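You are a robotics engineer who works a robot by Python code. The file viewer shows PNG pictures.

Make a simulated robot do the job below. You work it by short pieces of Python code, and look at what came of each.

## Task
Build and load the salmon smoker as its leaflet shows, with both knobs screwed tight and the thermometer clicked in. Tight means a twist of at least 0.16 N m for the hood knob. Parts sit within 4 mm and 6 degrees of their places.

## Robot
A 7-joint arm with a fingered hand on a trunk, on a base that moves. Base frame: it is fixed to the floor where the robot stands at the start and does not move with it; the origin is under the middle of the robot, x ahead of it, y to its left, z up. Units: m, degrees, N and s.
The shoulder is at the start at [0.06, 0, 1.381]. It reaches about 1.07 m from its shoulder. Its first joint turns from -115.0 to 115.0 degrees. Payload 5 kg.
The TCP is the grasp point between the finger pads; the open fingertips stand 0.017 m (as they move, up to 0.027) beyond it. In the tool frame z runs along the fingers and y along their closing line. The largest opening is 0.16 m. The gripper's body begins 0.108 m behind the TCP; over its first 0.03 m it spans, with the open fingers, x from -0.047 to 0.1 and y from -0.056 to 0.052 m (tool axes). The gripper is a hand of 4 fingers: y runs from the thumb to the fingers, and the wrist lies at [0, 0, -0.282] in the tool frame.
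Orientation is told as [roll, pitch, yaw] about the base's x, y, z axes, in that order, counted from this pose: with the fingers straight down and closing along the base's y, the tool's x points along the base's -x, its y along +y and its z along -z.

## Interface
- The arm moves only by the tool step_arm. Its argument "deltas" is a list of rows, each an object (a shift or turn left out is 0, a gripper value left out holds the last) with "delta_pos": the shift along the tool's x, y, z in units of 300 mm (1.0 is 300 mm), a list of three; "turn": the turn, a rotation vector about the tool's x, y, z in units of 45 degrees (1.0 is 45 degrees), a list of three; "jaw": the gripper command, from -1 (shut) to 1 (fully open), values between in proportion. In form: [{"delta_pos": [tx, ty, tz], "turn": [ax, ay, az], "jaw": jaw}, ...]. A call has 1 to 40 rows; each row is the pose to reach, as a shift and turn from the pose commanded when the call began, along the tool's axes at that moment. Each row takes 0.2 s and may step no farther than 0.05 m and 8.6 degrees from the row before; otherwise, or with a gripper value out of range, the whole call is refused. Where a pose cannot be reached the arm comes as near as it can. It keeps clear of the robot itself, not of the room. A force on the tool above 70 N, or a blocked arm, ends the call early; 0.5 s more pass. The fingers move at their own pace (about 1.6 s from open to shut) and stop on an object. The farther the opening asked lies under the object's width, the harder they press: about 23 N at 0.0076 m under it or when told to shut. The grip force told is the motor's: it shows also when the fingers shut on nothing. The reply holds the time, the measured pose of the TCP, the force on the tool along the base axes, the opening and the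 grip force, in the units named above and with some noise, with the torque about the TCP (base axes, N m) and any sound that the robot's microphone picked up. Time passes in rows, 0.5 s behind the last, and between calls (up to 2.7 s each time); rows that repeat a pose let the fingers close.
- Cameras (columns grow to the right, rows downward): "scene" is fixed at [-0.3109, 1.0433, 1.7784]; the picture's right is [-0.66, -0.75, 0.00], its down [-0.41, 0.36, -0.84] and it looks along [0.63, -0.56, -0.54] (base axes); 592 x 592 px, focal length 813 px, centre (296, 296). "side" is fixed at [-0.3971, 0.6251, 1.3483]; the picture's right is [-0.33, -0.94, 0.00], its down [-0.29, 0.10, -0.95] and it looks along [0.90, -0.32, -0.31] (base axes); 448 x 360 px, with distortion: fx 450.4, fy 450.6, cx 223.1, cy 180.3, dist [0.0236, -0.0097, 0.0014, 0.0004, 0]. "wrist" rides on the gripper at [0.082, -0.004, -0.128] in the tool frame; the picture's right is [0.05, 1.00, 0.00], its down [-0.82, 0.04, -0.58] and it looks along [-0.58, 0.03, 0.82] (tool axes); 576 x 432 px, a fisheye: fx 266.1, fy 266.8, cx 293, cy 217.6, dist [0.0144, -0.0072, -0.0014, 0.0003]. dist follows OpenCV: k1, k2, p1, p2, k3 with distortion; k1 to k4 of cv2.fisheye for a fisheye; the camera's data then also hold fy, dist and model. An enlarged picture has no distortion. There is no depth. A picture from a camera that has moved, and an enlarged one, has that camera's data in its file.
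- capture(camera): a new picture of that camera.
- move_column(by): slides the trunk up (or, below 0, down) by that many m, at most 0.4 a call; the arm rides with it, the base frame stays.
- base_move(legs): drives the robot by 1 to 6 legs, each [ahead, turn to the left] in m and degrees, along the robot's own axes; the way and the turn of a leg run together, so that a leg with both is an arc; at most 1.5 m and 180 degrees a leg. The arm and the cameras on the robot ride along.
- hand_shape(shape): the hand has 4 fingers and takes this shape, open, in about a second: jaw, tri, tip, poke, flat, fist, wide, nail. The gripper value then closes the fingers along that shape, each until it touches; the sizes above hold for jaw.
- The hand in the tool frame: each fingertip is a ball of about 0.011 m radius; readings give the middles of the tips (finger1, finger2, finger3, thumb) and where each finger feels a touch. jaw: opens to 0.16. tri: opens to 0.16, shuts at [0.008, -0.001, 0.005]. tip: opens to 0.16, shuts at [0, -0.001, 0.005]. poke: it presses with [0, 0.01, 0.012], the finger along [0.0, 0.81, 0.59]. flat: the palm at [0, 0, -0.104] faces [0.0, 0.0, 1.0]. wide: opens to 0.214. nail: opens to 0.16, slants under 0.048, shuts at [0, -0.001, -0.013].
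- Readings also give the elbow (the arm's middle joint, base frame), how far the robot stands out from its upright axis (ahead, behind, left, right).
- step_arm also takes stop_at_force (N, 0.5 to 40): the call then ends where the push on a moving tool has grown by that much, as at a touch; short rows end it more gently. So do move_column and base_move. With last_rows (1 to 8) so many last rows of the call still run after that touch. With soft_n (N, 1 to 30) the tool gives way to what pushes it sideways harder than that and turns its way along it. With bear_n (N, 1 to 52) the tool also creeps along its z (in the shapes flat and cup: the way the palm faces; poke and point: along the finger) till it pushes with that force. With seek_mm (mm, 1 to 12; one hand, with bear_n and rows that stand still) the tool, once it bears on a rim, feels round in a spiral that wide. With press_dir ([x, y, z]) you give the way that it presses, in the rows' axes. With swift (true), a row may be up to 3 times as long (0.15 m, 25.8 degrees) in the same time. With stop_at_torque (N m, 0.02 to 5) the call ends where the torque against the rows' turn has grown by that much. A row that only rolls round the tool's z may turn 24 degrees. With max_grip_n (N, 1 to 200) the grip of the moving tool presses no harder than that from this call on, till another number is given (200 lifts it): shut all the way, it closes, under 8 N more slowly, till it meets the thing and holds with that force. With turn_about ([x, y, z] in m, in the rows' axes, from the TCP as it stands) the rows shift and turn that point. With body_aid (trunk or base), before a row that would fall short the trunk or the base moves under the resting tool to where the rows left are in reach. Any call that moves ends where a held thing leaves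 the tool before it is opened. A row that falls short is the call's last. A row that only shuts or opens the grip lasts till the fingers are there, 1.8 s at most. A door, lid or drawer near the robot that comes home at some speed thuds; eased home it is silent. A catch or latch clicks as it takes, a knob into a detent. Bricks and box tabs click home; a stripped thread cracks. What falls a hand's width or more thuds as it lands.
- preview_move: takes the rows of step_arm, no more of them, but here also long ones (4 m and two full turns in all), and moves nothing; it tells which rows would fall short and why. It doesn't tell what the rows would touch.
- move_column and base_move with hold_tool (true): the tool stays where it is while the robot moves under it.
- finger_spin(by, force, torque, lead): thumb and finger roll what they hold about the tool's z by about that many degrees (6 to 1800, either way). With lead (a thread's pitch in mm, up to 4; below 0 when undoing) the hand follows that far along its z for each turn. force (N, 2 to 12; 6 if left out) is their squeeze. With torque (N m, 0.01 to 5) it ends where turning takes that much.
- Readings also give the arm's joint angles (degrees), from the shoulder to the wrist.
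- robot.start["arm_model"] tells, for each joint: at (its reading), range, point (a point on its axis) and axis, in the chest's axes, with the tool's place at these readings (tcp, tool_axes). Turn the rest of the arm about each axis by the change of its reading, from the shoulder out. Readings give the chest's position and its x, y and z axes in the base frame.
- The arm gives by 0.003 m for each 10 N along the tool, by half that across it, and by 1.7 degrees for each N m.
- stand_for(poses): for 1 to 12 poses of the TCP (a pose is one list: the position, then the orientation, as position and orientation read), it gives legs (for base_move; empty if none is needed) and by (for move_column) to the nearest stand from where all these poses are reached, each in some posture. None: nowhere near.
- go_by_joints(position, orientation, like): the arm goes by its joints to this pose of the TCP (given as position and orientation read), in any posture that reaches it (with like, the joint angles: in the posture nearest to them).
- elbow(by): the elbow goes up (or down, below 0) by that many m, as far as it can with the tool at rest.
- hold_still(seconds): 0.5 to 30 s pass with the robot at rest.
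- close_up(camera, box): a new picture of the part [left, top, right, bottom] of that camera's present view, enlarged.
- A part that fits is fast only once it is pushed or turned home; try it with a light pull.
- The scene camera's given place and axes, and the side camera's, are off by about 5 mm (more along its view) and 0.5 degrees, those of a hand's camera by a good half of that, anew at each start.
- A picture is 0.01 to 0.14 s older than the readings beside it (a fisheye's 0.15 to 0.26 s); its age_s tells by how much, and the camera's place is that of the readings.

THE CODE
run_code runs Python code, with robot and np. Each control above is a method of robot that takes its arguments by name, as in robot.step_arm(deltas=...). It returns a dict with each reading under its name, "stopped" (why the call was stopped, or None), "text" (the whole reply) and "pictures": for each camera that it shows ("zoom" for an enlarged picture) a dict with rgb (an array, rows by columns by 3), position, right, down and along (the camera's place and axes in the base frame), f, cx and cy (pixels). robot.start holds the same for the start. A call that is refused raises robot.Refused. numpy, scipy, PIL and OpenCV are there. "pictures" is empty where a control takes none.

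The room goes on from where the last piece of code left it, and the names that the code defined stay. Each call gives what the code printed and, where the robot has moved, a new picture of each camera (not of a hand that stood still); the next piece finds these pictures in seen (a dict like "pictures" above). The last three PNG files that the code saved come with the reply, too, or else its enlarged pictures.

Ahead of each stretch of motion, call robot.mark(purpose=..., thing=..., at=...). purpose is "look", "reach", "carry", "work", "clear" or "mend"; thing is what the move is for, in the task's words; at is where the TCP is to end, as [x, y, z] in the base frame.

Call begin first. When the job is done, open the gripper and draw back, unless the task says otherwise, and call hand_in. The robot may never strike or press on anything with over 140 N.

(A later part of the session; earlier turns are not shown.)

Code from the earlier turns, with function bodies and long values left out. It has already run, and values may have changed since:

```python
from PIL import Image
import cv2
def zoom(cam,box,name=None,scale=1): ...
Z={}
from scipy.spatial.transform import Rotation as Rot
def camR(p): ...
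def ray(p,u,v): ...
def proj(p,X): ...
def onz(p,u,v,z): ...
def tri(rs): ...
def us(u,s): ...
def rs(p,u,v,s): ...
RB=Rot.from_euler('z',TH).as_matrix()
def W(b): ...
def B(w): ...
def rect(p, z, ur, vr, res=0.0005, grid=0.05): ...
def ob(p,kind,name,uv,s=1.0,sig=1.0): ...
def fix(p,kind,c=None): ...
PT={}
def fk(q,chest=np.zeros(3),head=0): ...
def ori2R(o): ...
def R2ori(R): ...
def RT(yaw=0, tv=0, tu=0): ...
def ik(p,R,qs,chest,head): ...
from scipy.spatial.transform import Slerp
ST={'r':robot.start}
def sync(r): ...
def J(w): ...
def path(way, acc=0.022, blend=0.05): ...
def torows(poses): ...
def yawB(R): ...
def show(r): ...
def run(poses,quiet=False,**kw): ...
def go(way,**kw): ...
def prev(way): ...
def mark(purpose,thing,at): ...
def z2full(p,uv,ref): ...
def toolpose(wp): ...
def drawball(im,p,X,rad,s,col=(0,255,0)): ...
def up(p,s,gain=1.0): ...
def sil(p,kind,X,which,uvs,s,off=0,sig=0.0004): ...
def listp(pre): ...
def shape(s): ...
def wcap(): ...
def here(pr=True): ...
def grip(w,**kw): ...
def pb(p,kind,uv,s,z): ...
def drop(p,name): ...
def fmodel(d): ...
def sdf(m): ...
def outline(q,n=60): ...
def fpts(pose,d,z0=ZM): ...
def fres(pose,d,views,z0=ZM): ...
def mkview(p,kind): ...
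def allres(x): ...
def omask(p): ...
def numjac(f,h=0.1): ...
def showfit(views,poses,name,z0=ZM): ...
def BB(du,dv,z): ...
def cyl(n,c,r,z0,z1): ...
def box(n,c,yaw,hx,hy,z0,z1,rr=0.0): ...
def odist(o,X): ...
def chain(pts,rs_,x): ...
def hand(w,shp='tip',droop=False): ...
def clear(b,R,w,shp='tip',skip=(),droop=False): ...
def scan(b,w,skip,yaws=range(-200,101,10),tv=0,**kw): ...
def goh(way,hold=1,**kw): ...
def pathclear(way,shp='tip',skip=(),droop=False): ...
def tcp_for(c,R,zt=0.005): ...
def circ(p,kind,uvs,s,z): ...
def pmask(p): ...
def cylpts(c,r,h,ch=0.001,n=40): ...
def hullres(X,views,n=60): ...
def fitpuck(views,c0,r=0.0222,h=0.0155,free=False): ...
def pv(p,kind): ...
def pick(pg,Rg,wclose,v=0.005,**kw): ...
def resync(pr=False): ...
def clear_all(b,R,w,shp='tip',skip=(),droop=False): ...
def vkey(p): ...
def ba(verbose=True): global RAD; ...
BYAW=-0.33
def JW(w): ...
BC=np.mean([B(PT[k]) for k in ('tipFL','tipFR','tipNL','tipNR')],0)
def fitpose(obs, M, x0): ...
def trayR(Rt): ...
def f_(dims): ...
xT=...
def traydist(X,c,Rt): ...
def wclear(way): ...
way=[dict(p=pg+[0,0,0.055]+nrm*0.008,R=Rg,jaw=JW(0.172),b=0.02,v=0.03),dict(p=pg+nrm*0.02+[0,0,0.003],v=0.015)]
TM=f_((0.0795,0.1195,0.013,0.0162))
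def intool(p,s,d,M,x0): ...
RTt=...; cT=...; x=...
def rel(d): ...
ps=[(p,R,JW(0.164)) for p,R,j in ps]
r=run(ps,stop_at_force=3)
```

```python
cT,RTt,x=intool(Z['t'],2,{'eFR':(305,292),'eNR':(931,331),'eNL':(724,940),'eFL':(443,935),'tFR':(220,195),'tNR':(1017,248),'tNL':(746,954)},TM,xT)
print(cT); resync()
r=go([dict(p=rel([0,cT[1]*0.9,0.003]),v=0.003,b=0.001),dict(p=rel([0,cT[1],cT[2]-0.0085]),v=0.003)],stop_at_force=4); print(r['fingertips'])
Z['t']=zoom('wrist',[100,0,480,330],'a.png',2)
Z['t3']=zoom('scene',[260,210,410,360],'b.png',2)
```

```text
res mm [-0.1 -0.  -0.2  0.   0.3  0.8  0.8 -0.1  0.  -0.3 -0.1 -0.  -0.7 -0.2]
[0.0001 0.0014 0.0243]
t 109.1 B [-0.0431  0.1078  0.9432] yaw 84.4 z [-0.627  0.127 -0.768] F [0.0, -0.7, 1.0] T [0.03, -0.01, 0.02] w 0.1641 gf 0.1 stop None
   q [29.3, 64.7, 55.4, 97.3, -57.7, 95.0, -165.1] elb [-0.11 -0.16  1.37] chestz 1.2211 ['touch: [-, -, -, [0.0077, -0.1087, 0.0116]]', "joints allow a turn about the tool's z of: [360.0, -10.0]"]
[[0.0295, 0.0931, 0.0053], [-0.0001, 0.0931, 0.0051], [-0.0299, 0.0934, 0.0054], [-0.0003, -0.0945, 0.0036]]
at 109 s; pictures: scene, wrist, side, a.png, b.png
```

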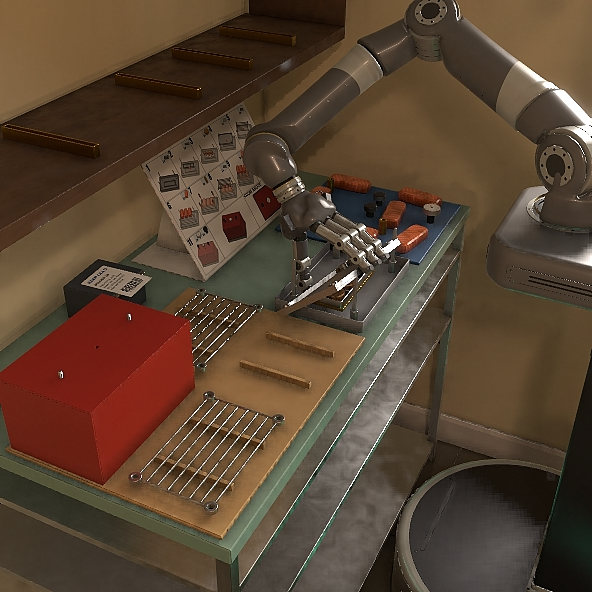

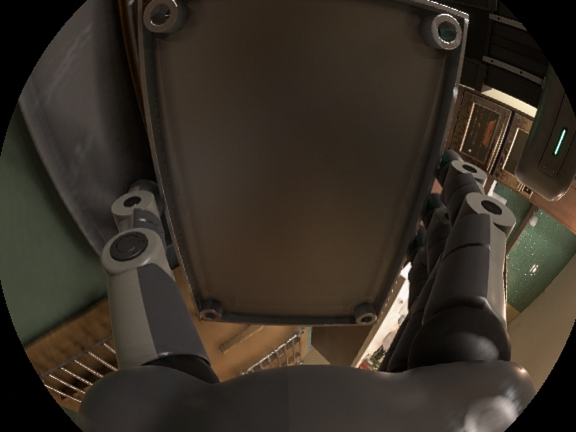

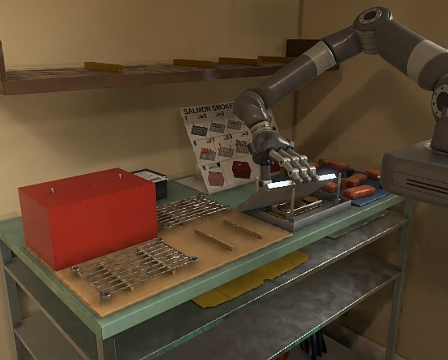

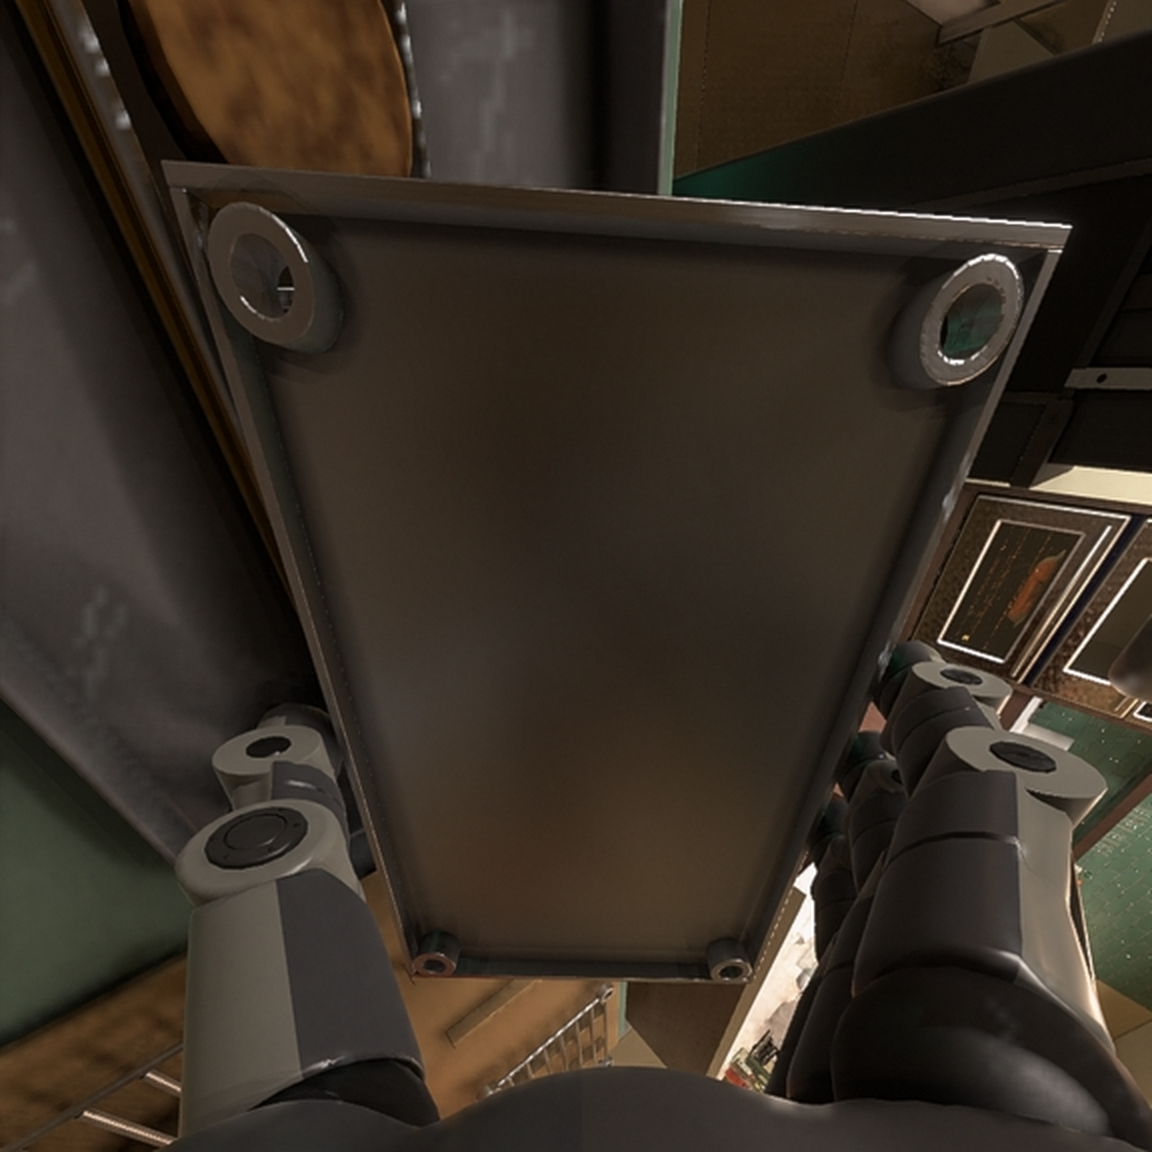

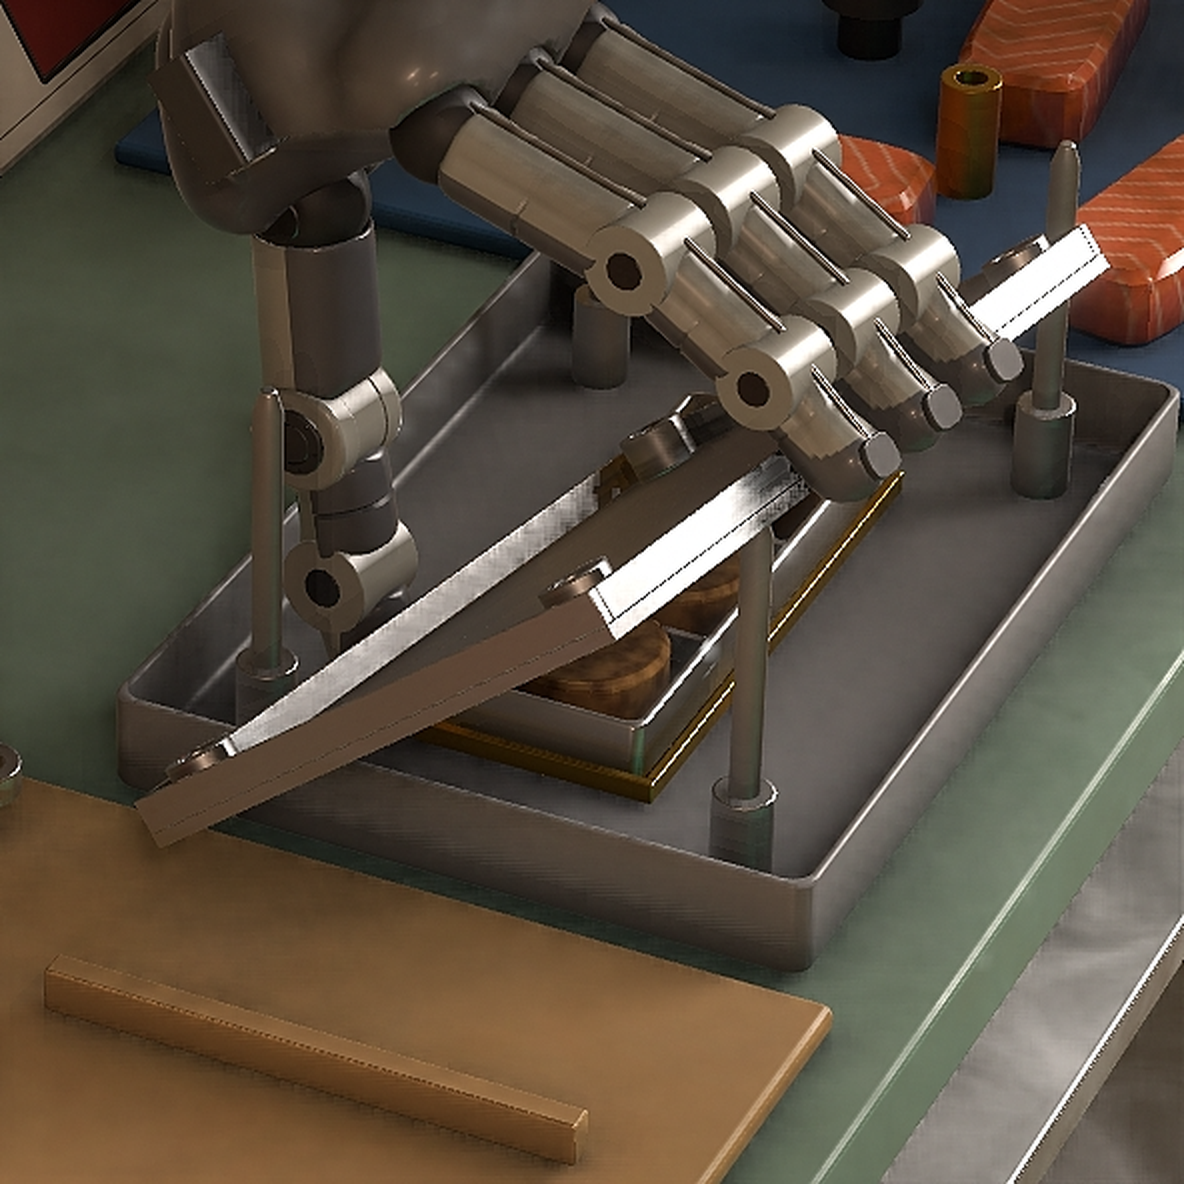

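```python
cT,RTt,x=intool(Z['t'],2,{'eFR':(262,276),'eNR':(972,320),'eNL':(731,971),'eFL':(435,965),'tFR':(162,161),'tNR':(1071,226)},TM,xT); print(cT)
resync()
r=run([(ST['p'],ST['R'],-1.0)]*2,max_grip_n=14); print(r['fingertips'])
Z['t']=zoom('wrist',[100,0,480,330],'a.png',2)
Z['t3']=zoom('scene',[260,210,410,360],'b.png',2)
```

```text
res mm [ 0.  -0.1 -0.2  0.1 -0.   0.   0.1  0.  -0.   0.   0.1 -0.1]
[-0.0006  0.0009  0.0095]
t 110.2 B [-0.0435  0.1074  0.9429] yaw 84.5 z [-0.625  0.126 -0.771] F [0.1, 0.1, 2.9] T [0.02, -0.13, 0.03] w 0.1573 gf 14.2 stop None
   q [29.4, 64.5, 55.5, 97.6, -57.7, 94.6, -164.8] elb [-0.11 -0.16  1.37] chestz 1.2211 ['mean force: [-0.3, -0.03, 1.53]', 'touch: [[0.03, 0.0795, -0.0031], [0.0001, 0.0792, -0.0041], [-0.0294, 0.0797, -0.004], [-0.0001, -0.0798, -0.0017]]', "joints allow a turn about the tool's z of: [360.0, -10.0]"]
[[0.0299, 0.0893, 0.0059], [-0.0003, 0.091, 0.0056], [-0.0296, 0.0904, 0.0066], [0.0002, -0.092, 0.004]]
at 110 s; pictures: scene, wrist, side, a.png, b.png
```

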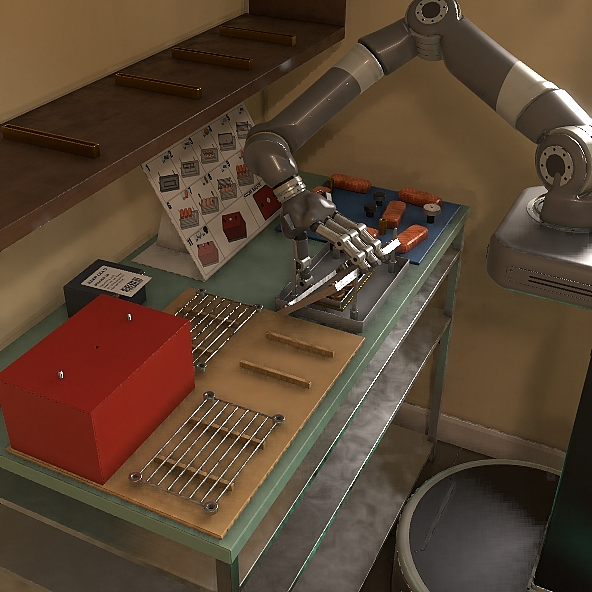

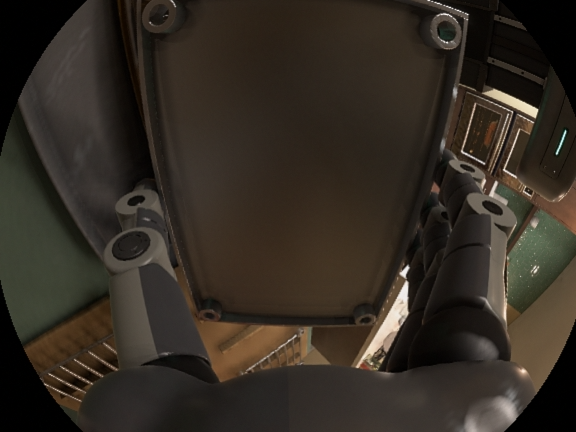

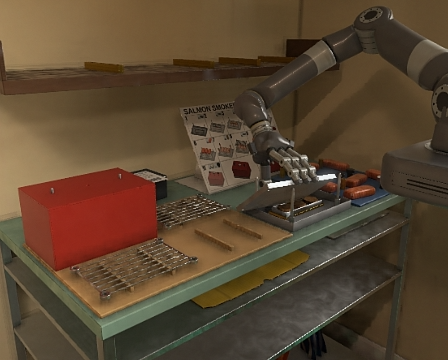

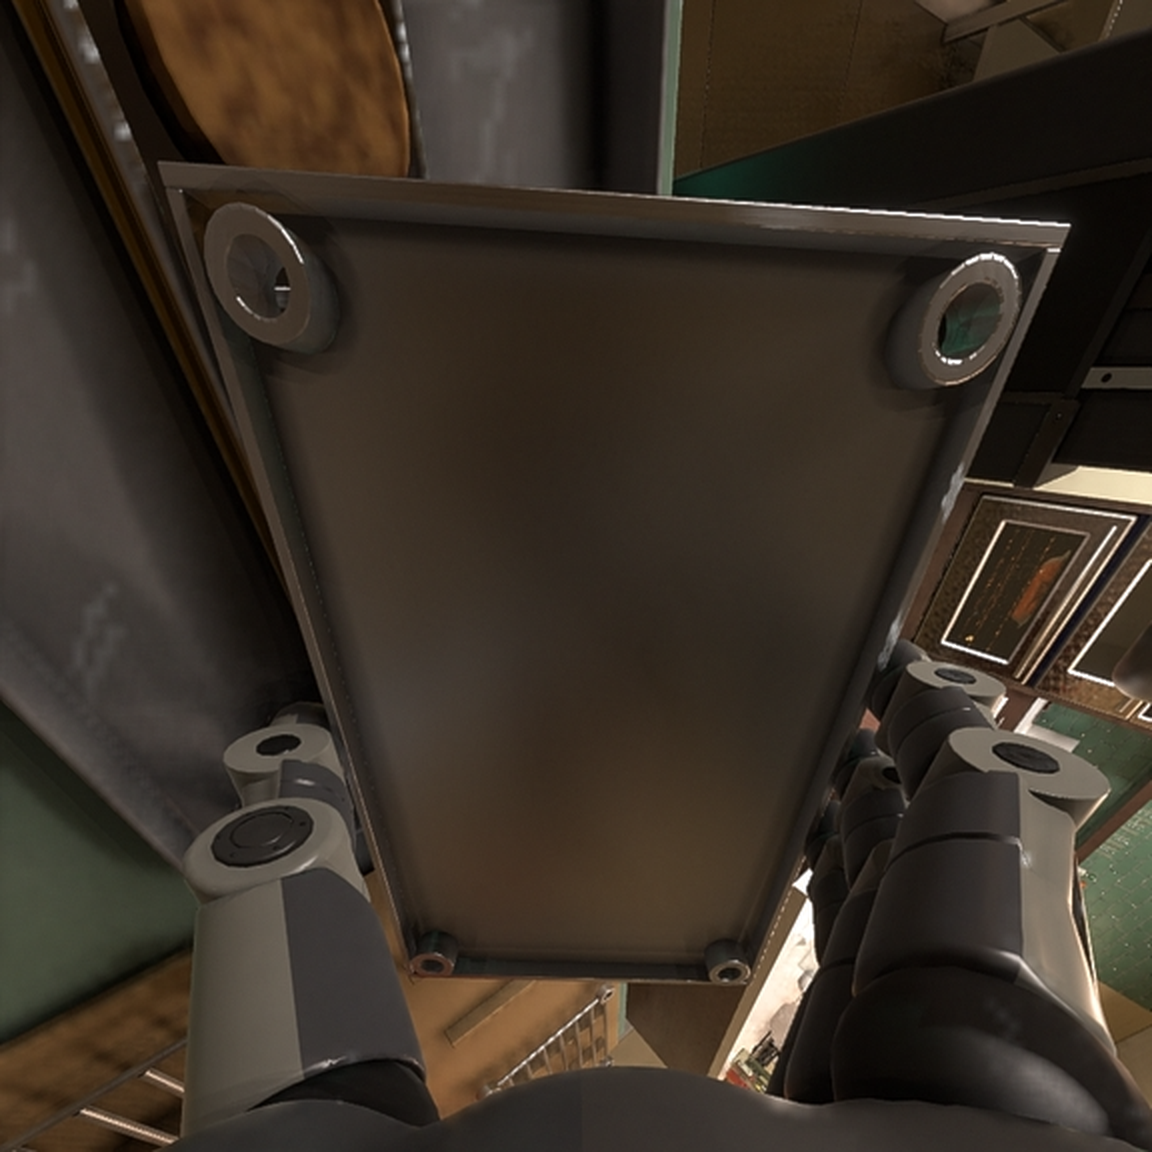

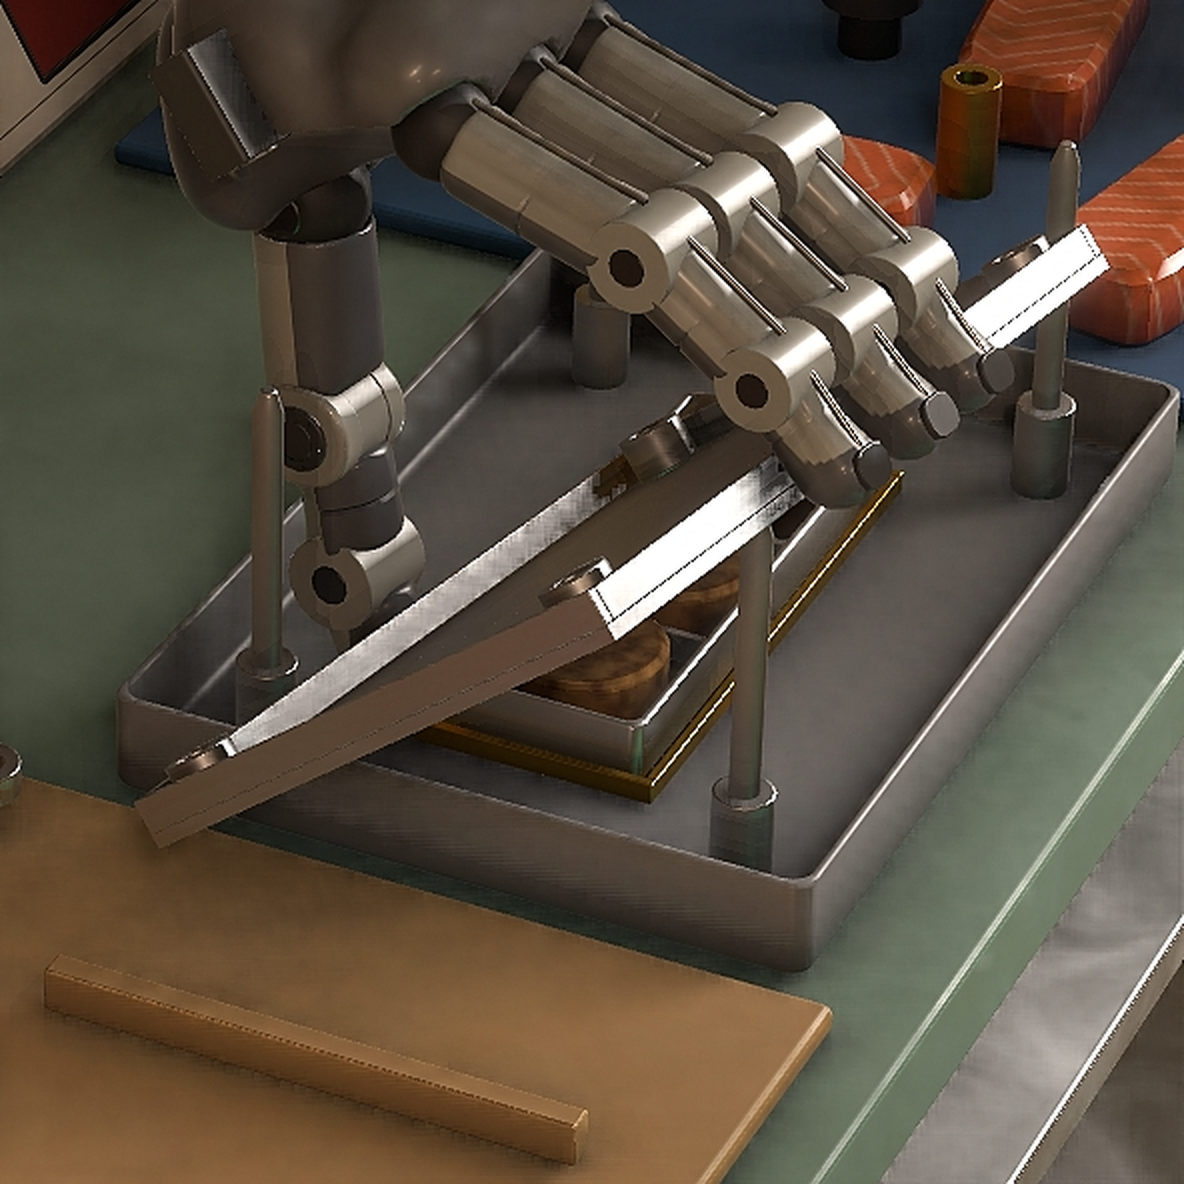

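```python
resync()
mark('mend','drip tray',W([BC[0],BC[1],1.0]))
r=goh([dict(p=ST['p']+[0,0,0.012],v=0.004)],hold=3); print(r['fingertips'])
Z['t']=zoom('wrist',[100,0,480,330],'a.png',2)
```

```text
t 111.7 B [-0.045   0.1086  0.9547] yaw 84.3 z [-0.629  0.126 -0.767] F [1.0, 1.0, -3.7] T [0.01, 0.0, 0.02] w 0.1573 gf 14.3 stop None
   q [29.7, 63.5, 56.0, 97.8, -57.2, 95.7, -165.3] elb [-0.11 -0.16  1.37] chestz 1.2211 ['mean force: [-0.42, 0.26, -3.49]', 'touch: [[0.0304, 0.0796, -0.0026], [-0.0001, 0.0802, -0.0042], [-0.0298, 0.0804, -0.0023], [-0.0002, -0.0807, -0.0032]]', "joints allow a turn about the tool's z of: [360.0, -10.0]"]
[[0.0299, 0.0893, 0.0059], [-0.0003, 0.0896, 0.0058], [-0.0301, 0.0888, 0.0056], [0.0002, -0.092, 0.004]]
at 112 s; pictures: scene, wrist, side, a.png
```

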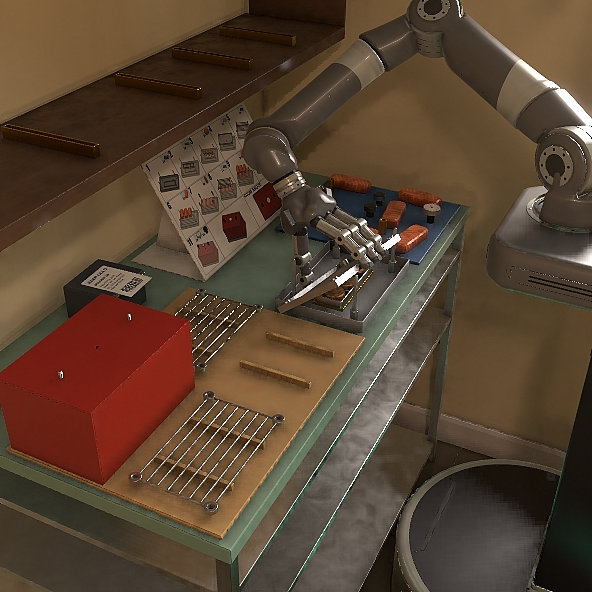

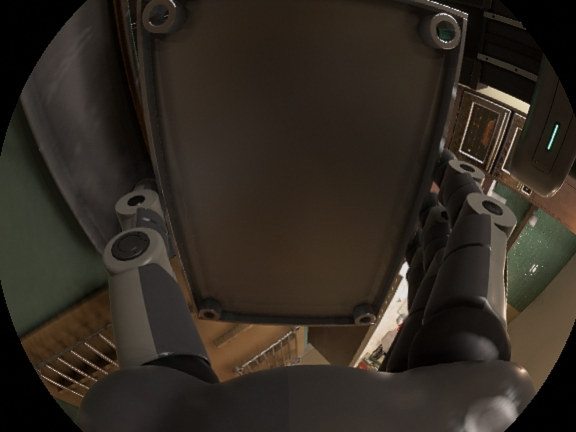

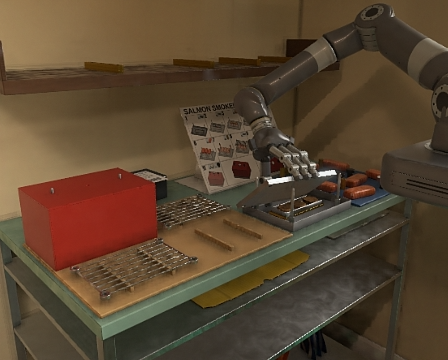

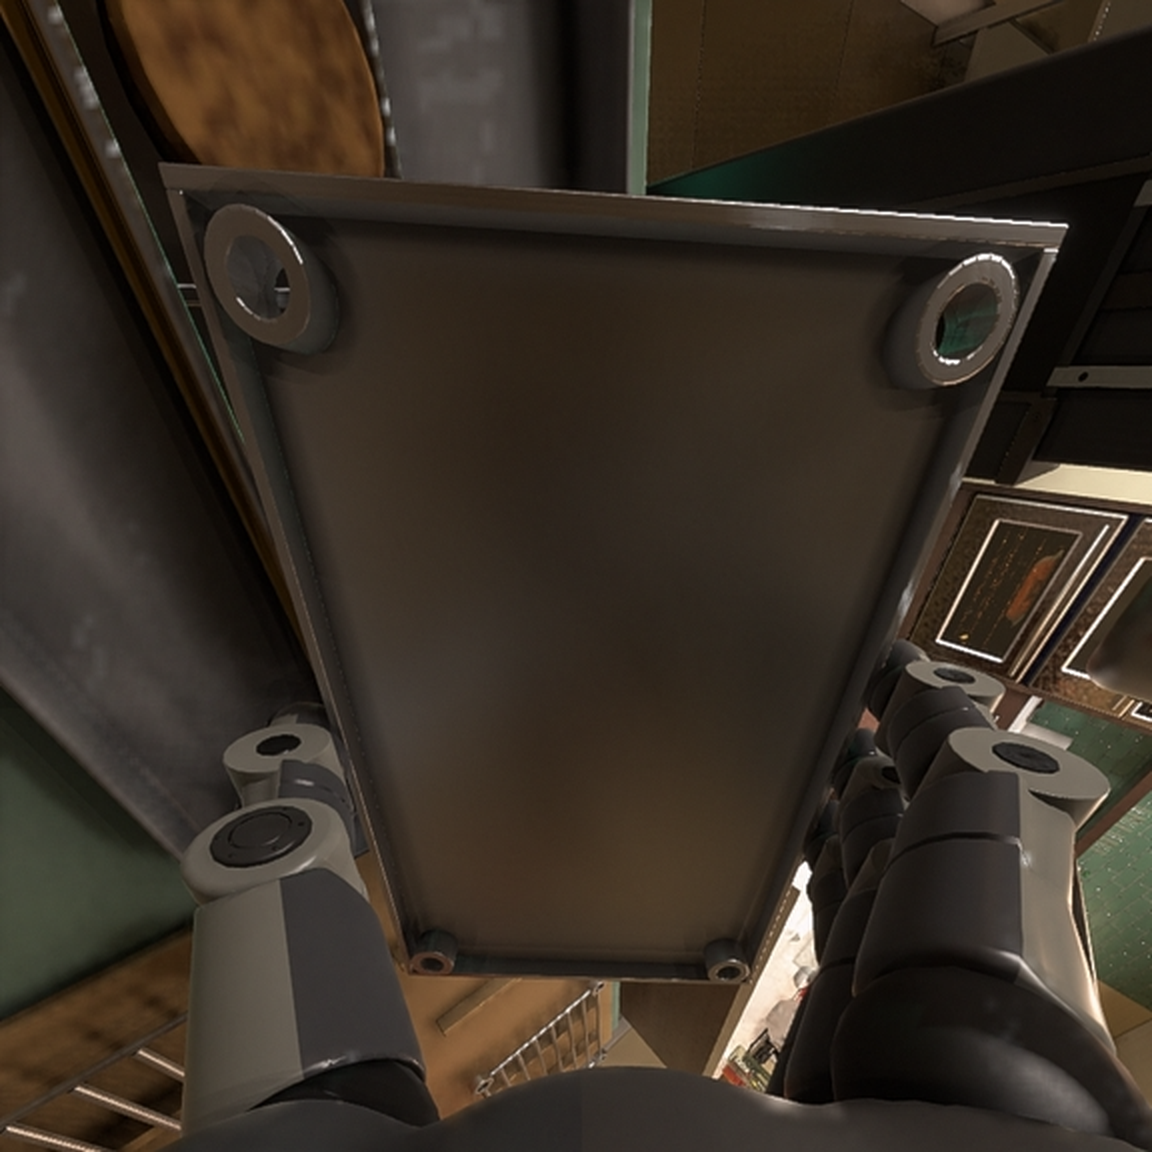

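```python
cT,RTt,x=intool(Z['t'],2,{'eFR':(258,277),'eNR':(967,320),'eNL':(728,971),'eFL':(432,965),'tFR':(158,163),'tNR':(1068,225)},TM,xT); print(cT); print(RTt)
resync(); b=B(ST['p'])
def held_pose(c,yaw,cT,RTt):   # tool pose that puts the held plate's bottom centre at c (bench), level
    Rw=RB@Rot.from_euler('z',yaw,degrees=True).as_matrix(); R=Rw@RTt.T; return W(c)-R@cT,R
pE,RE=held_pose([BC[0],BC[1],0.978],BYAW,cT,RTt)
Rm=Slerp([0,1],Rot.from_matrix([ST['R'],RE]))
way=[dict(p=W([b[0]-0.006,b[1],0.995]),R=Rm(0.3).as_matrix(),v=0.015,b=0.01),dict(p=W([b[0],b[1]-0.02,1.012]),R=Rm(0.9).as_matrix(),v=0.025,b=0.01),dict(p=pE+[0,0,0.016],R=RE,v=0.025,b=0.01),dict(p=pE,v=0.008)]
PP_=np.vstack([[np.r_[B(PT[k])[:2],z] for z in np.linspace(0.89,0.966,20)] for k in ('tipFL','tipNL','tipFR','tipNR')])
print([round((traydist(PP_,B(p+R@cT),Rot.from_matrix(RB.T@R@RTt))-0.004).min()*1000) for p,R,j in path(way)])
print([(round(a*1000),k) for p,R,j in path(way) for a,k in [clear(B(p),R,0.159,'jaw')]])
```

```text
res mm [-0.1 -0.2 -0.1  0.2  0.2  0.3  0.3 -0.3 -0.1 -0.1 -0.1  0.1]
[-0.0007 -0.0001  0.0095]
[[-0.0008 -1.      0.0028]
 [-1.      0.0008 -0.0017]
 [ 0.0017 -0.0028 -1.    ]]
[12, 16, 16, 16, 14, 13, 13, 13, 17, 22, 28, 26, 25, 22, 15, 8]
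[(14, 'tipFL'), (13, 'tipFL'), (13, 'tipFL'), (13, 'tipFL'), (15, 'tipFL'), (16, 'tipFL'), (18, 'tipFL'), (21, 'tipFL'), (26, 'tipFL'), (33, 'tipFL'), (42, 'tipFL'), (52, 'tipNL'), (61, 'tipNL'), (69, 'tipNL'), (67, 'tipNR'), (66, 'tipNR')]
at 112 s; pictures: none, as the robot has not moved
```

```python
mark('carry','drip tray',pE)
r=goh(way,hold=2); here(); print(r['fingertips'])
Z['t']=zoom('wrist',[100,0,480,330],'a.png',2)
Z['t3']=zoom('scene',[268,190,418,340],'b.png',2)
Z['t2']=zoom('side',[240,150,360,246],'c.png',2.4)
```

```text
t 115.5 B [-0.0232  0.0257  0.9868] yaw 89.4 z [-0.003  0.004 -1.   ] F [0.9, 0.8, -3.5] T [-0.02, 0.01, 0.02] w 0.157 gf 13.5 stop None
   q [51.8, 39.4, 68.2, 127.9, -66.6, 56.7, -145.1] elb [-0.25 -0.19  1.51] chestz 1.221 ['mean force: [0.32, 0.13, -3.83]', 'touch: [[0.0295, 0.0802, -0.0013], [0.0002, 0.0811, -0.004], [-0.0306, 0.0792, -0.0024], [0.0002, -0.0801, -0.0022]]', "joints allow a turn about the tool's z of: [360.0, -30.0]"]
actual B [-0.0231  0.0266  0.9876] yaw 89.55 z [ 0.0004  0.0053 -1.    ]  cmd [-0.0231  0.0269  0.9875]
[[0.0299, 0.0893, 0.0059], [-0.0003, 0.0896, 0.0058], [-0.0301, 0.0888, 0.0056], [0.0002, -0.092, 0.004]]
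at 116 s; pictures: scene, wrist, side, a.png, b.png, c.png
```

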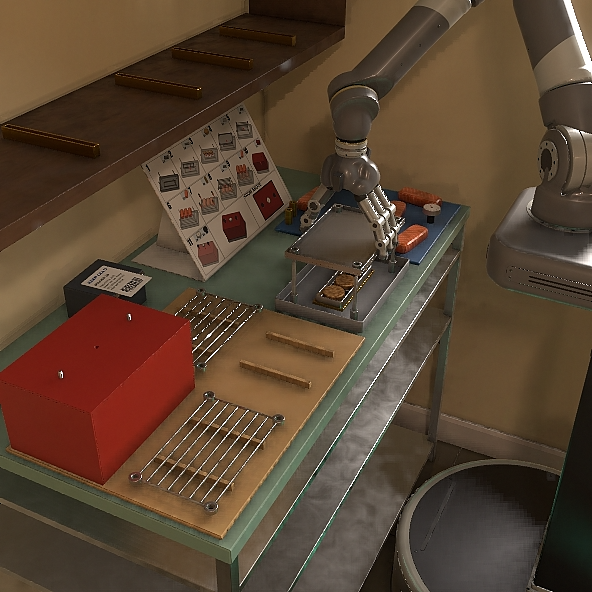

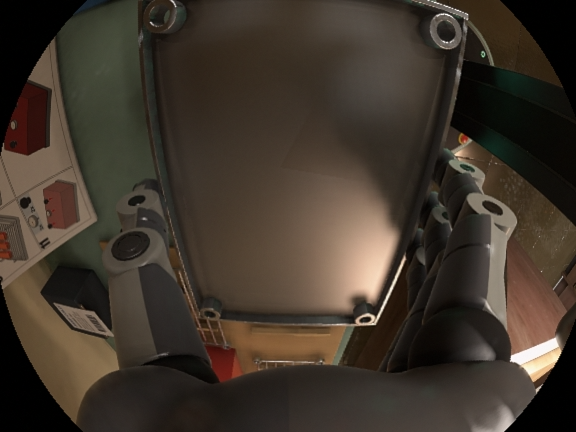

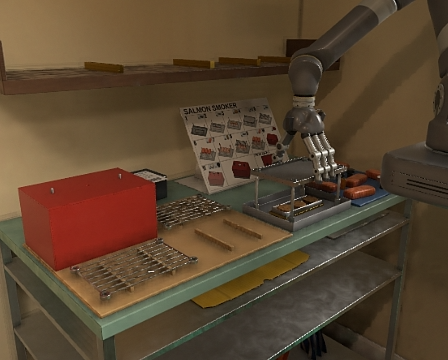

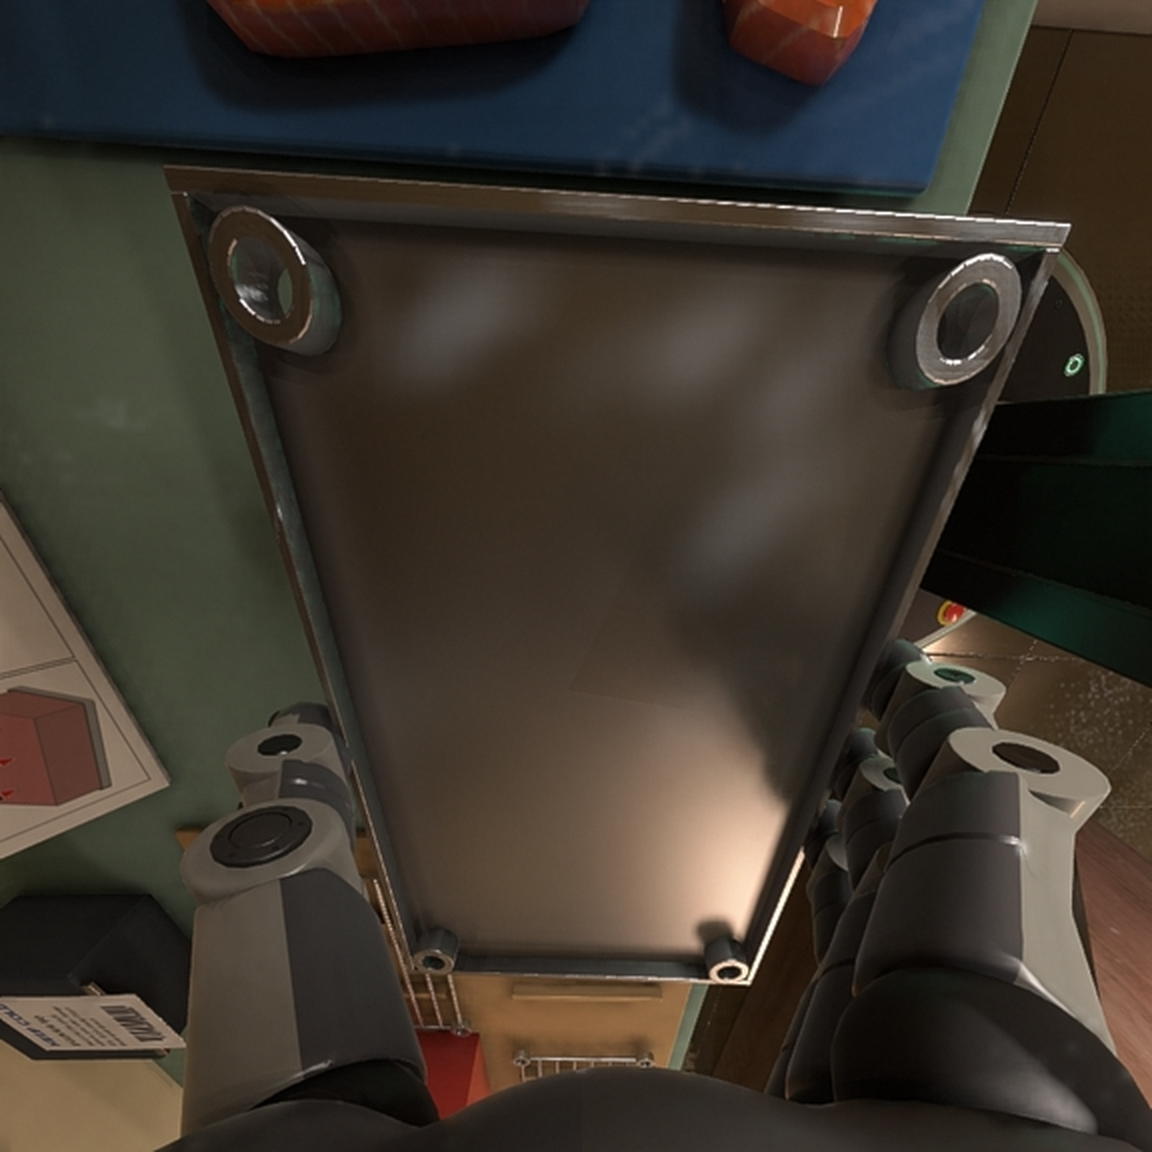

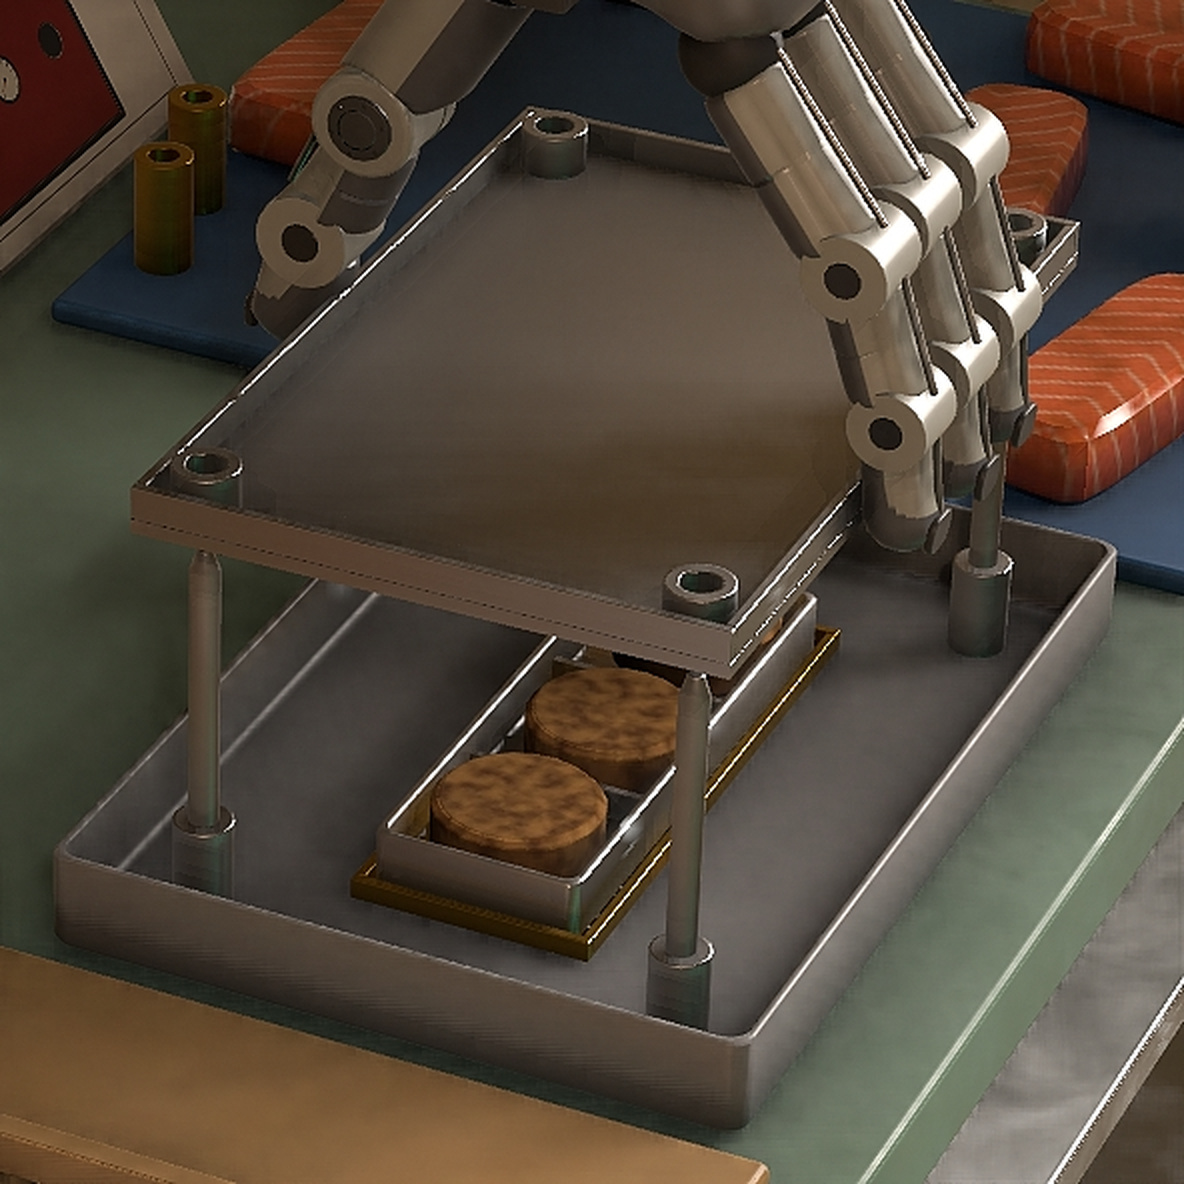

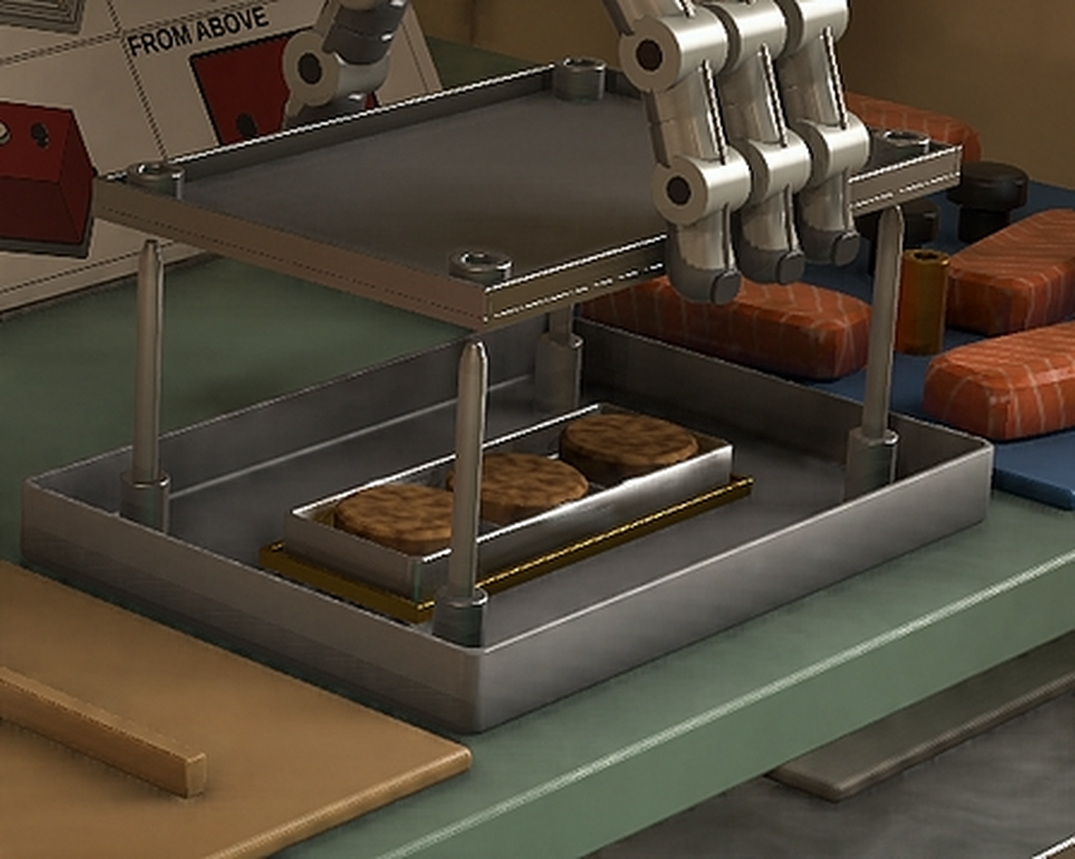

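```python
Z['pk_si']=zoom('side',[272,185,332,233],'a.png',2.4)
Z['pk_sc']=zoom('scene',[310,250,380,320],'b.png',1.8)
for k,kind,s,nm in [('pk_si','side',2.4,'a.png'),('pk_sc','scene',1.8,'b.png')]:
    im=up(Z[k],s,1.6); pf=fix(Z[k],kind)
    for c in [(-0.0228,-0.0243),(-0.0222,0.028),(-0.021,0.0805)]:
        X=W(cylpts(np.array([*c,0.8655]),0.0225,0.0155))[-40:]
        for q in proj(pf,X): cv2.circle(im,(int((q[0]+.5)*s),int((q[1]+.5)*s)),1,(0,255,0),-1)
    Image.fromarray(im).save(nm)
```

```text
at 116 s; pictures: a.png, b.png
```

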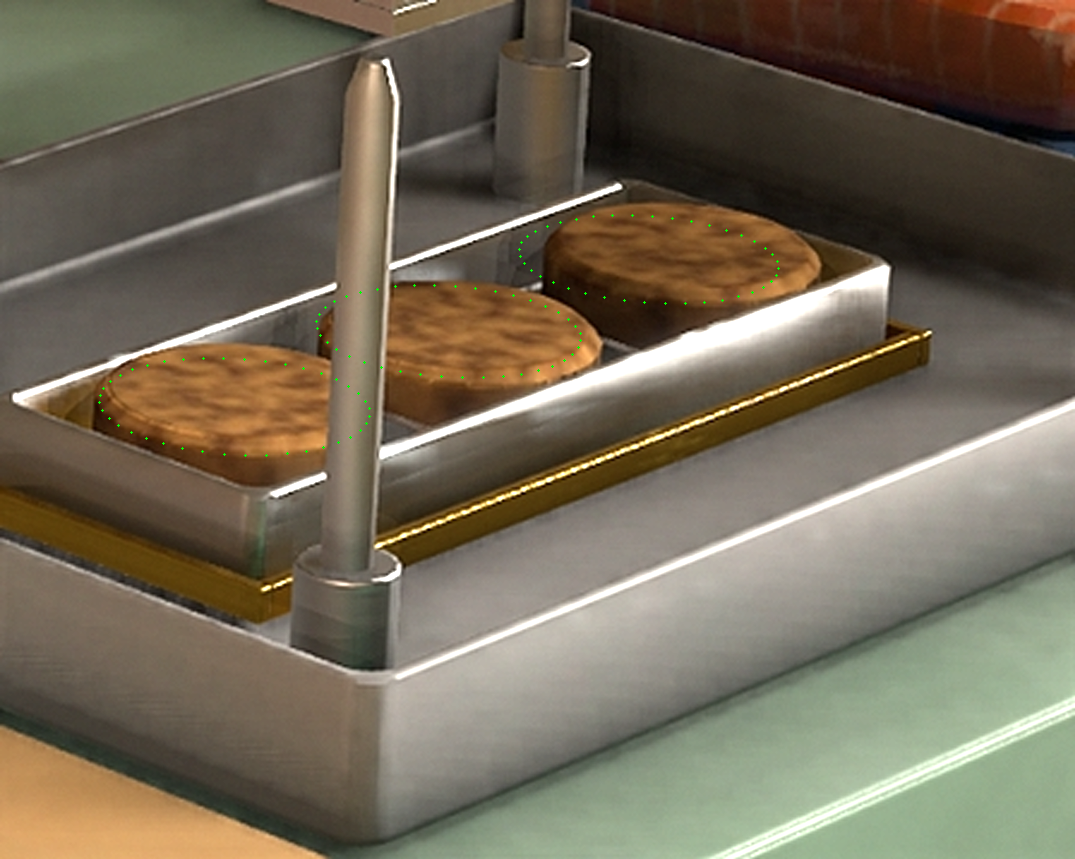

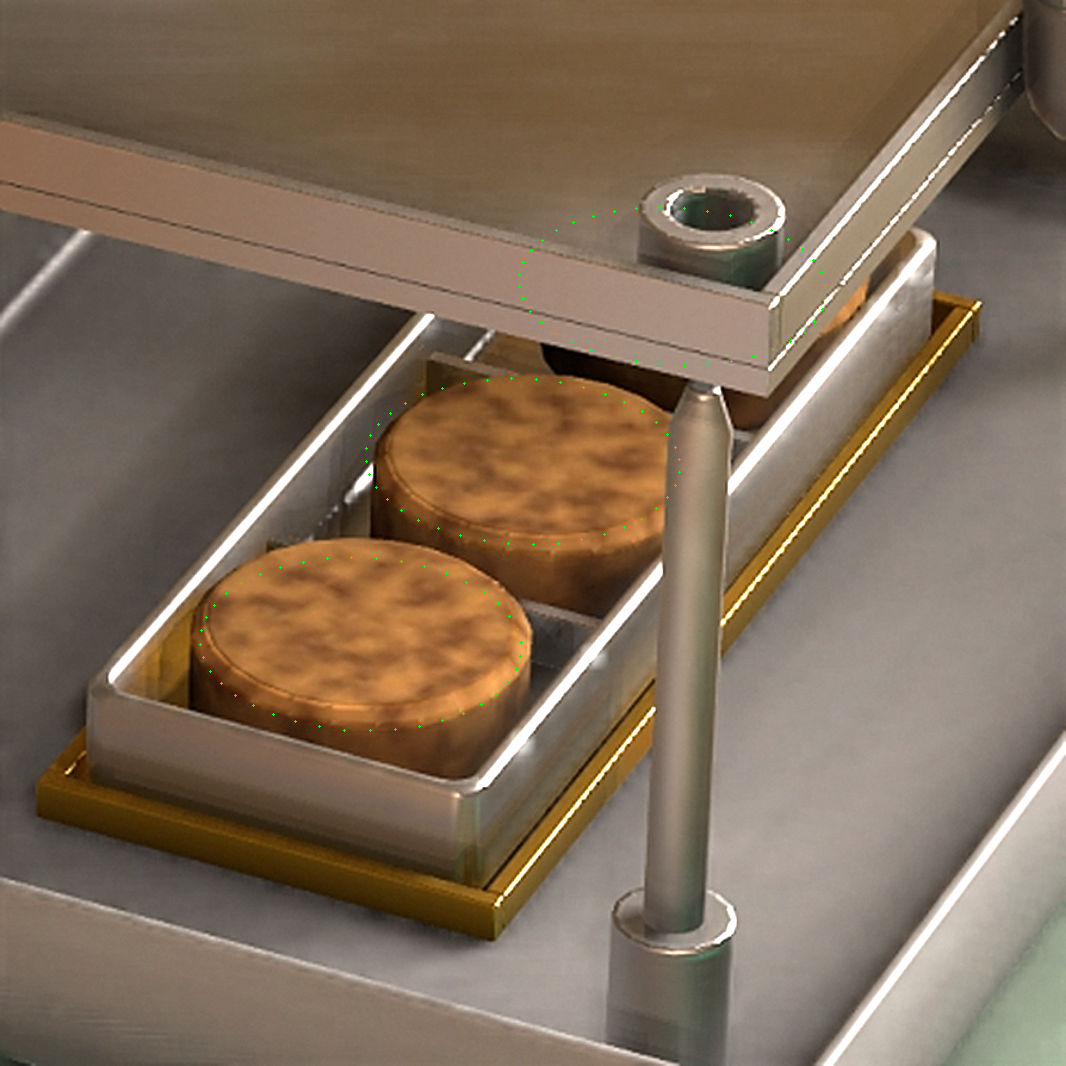

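```python
resync(); b=B(ST['p'])
pP,RP=held_pose([-0.033,0.3128,0.8797],BYAW,cT,RTt)
mark('mend','drip tray',pP)
way=[dict(p=W([b[0],b[1]+0.02,0.998]),v=0.02,b=0.01),dict(p=W([*B(pP)[:2],0.998]),v=0.04,b=0.03),dict(p=pP+[0,0,0.012],R=RP,v=0.03)]
print([round((traydist(PP_,B(p+R@cT),Rot.from_matrix(RB.T@R@RTt))-0.004).min()*1000) for p,R,j in path(way)])
r=go(way); resync()
r=go([dict(p=pP+[0,0,-0.003],R=RP,v=0.003)],stop_at_force=4)
tp,tR,_=resync(True); PARK=(tp.copy(),tR.copy())
```

```text
[15, 19, 19, 18, 18, 18, 22, 49, 55, 55, 56, 56]
t 118.5 B [-0.0337  0.3104  0.8988] yaw 89.7 z [-0.002 -0.007 -1.   ] F [-0.5, -0.4, -3.0] T [-0.02, 0.03, 0.01] w 0.157 gf 14.0 stop None
   q [1.9, 55.4, 54.0, 109.9, -76.6, 58.3, -111.0] elb [-0.1   0.01  1.42] chestz 1.2203 ['touch: [[0.0298, 0.0804, -0.0017], [-0.0002, 0.0799, -0.0043], [-0.0305, 0.0799, -0.0026], [0.0001, -0.0806, -0.0021]]', "joints allow a turn about the tool's z of: [360.0, -60.0]"]
t 120.1 B [-0.0324  0.3125  0.8904] yaw 89.9 z [ 0.009 -0.004 -1.   ] F [0.5, 0.3, -3.0] T [0.06, -0.13, 0.0] w 0.1569 gf 14.1 stop stopped in row 5: the force on the tool changed by as much as was asked; the commanded pose now lies on the row's line, as far along as the tool got
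   q [1.1, 55.9, 53.0, 109.9, -77.5, 57.2, -109.6] elb [-0.1   0.01  1.42] chestz 1.2203 ['touch: [[0.0303, 0.0801, -0.002], [-0.0002, 0.0799, -0.0042], [-0.0298, 0.0792, -0.0029], [0.0005, -0.0805, -0.0019]]', "joints allow a turn about the tool's z of: [360.0, -60.0]", "stopped in row 5: the force on the tool changed by as much as was asked; the commanded pose now lies on the row's line, as far along as the tool got"]
actual B [-0.0333  0.3127  0.8895] yaw 89.77 z [ 0.0065 -0.0032 -1.    ]  cmd [-0.0324  0.3125  0.8904]
at 120 s; pictures: scene, wrist, side
```

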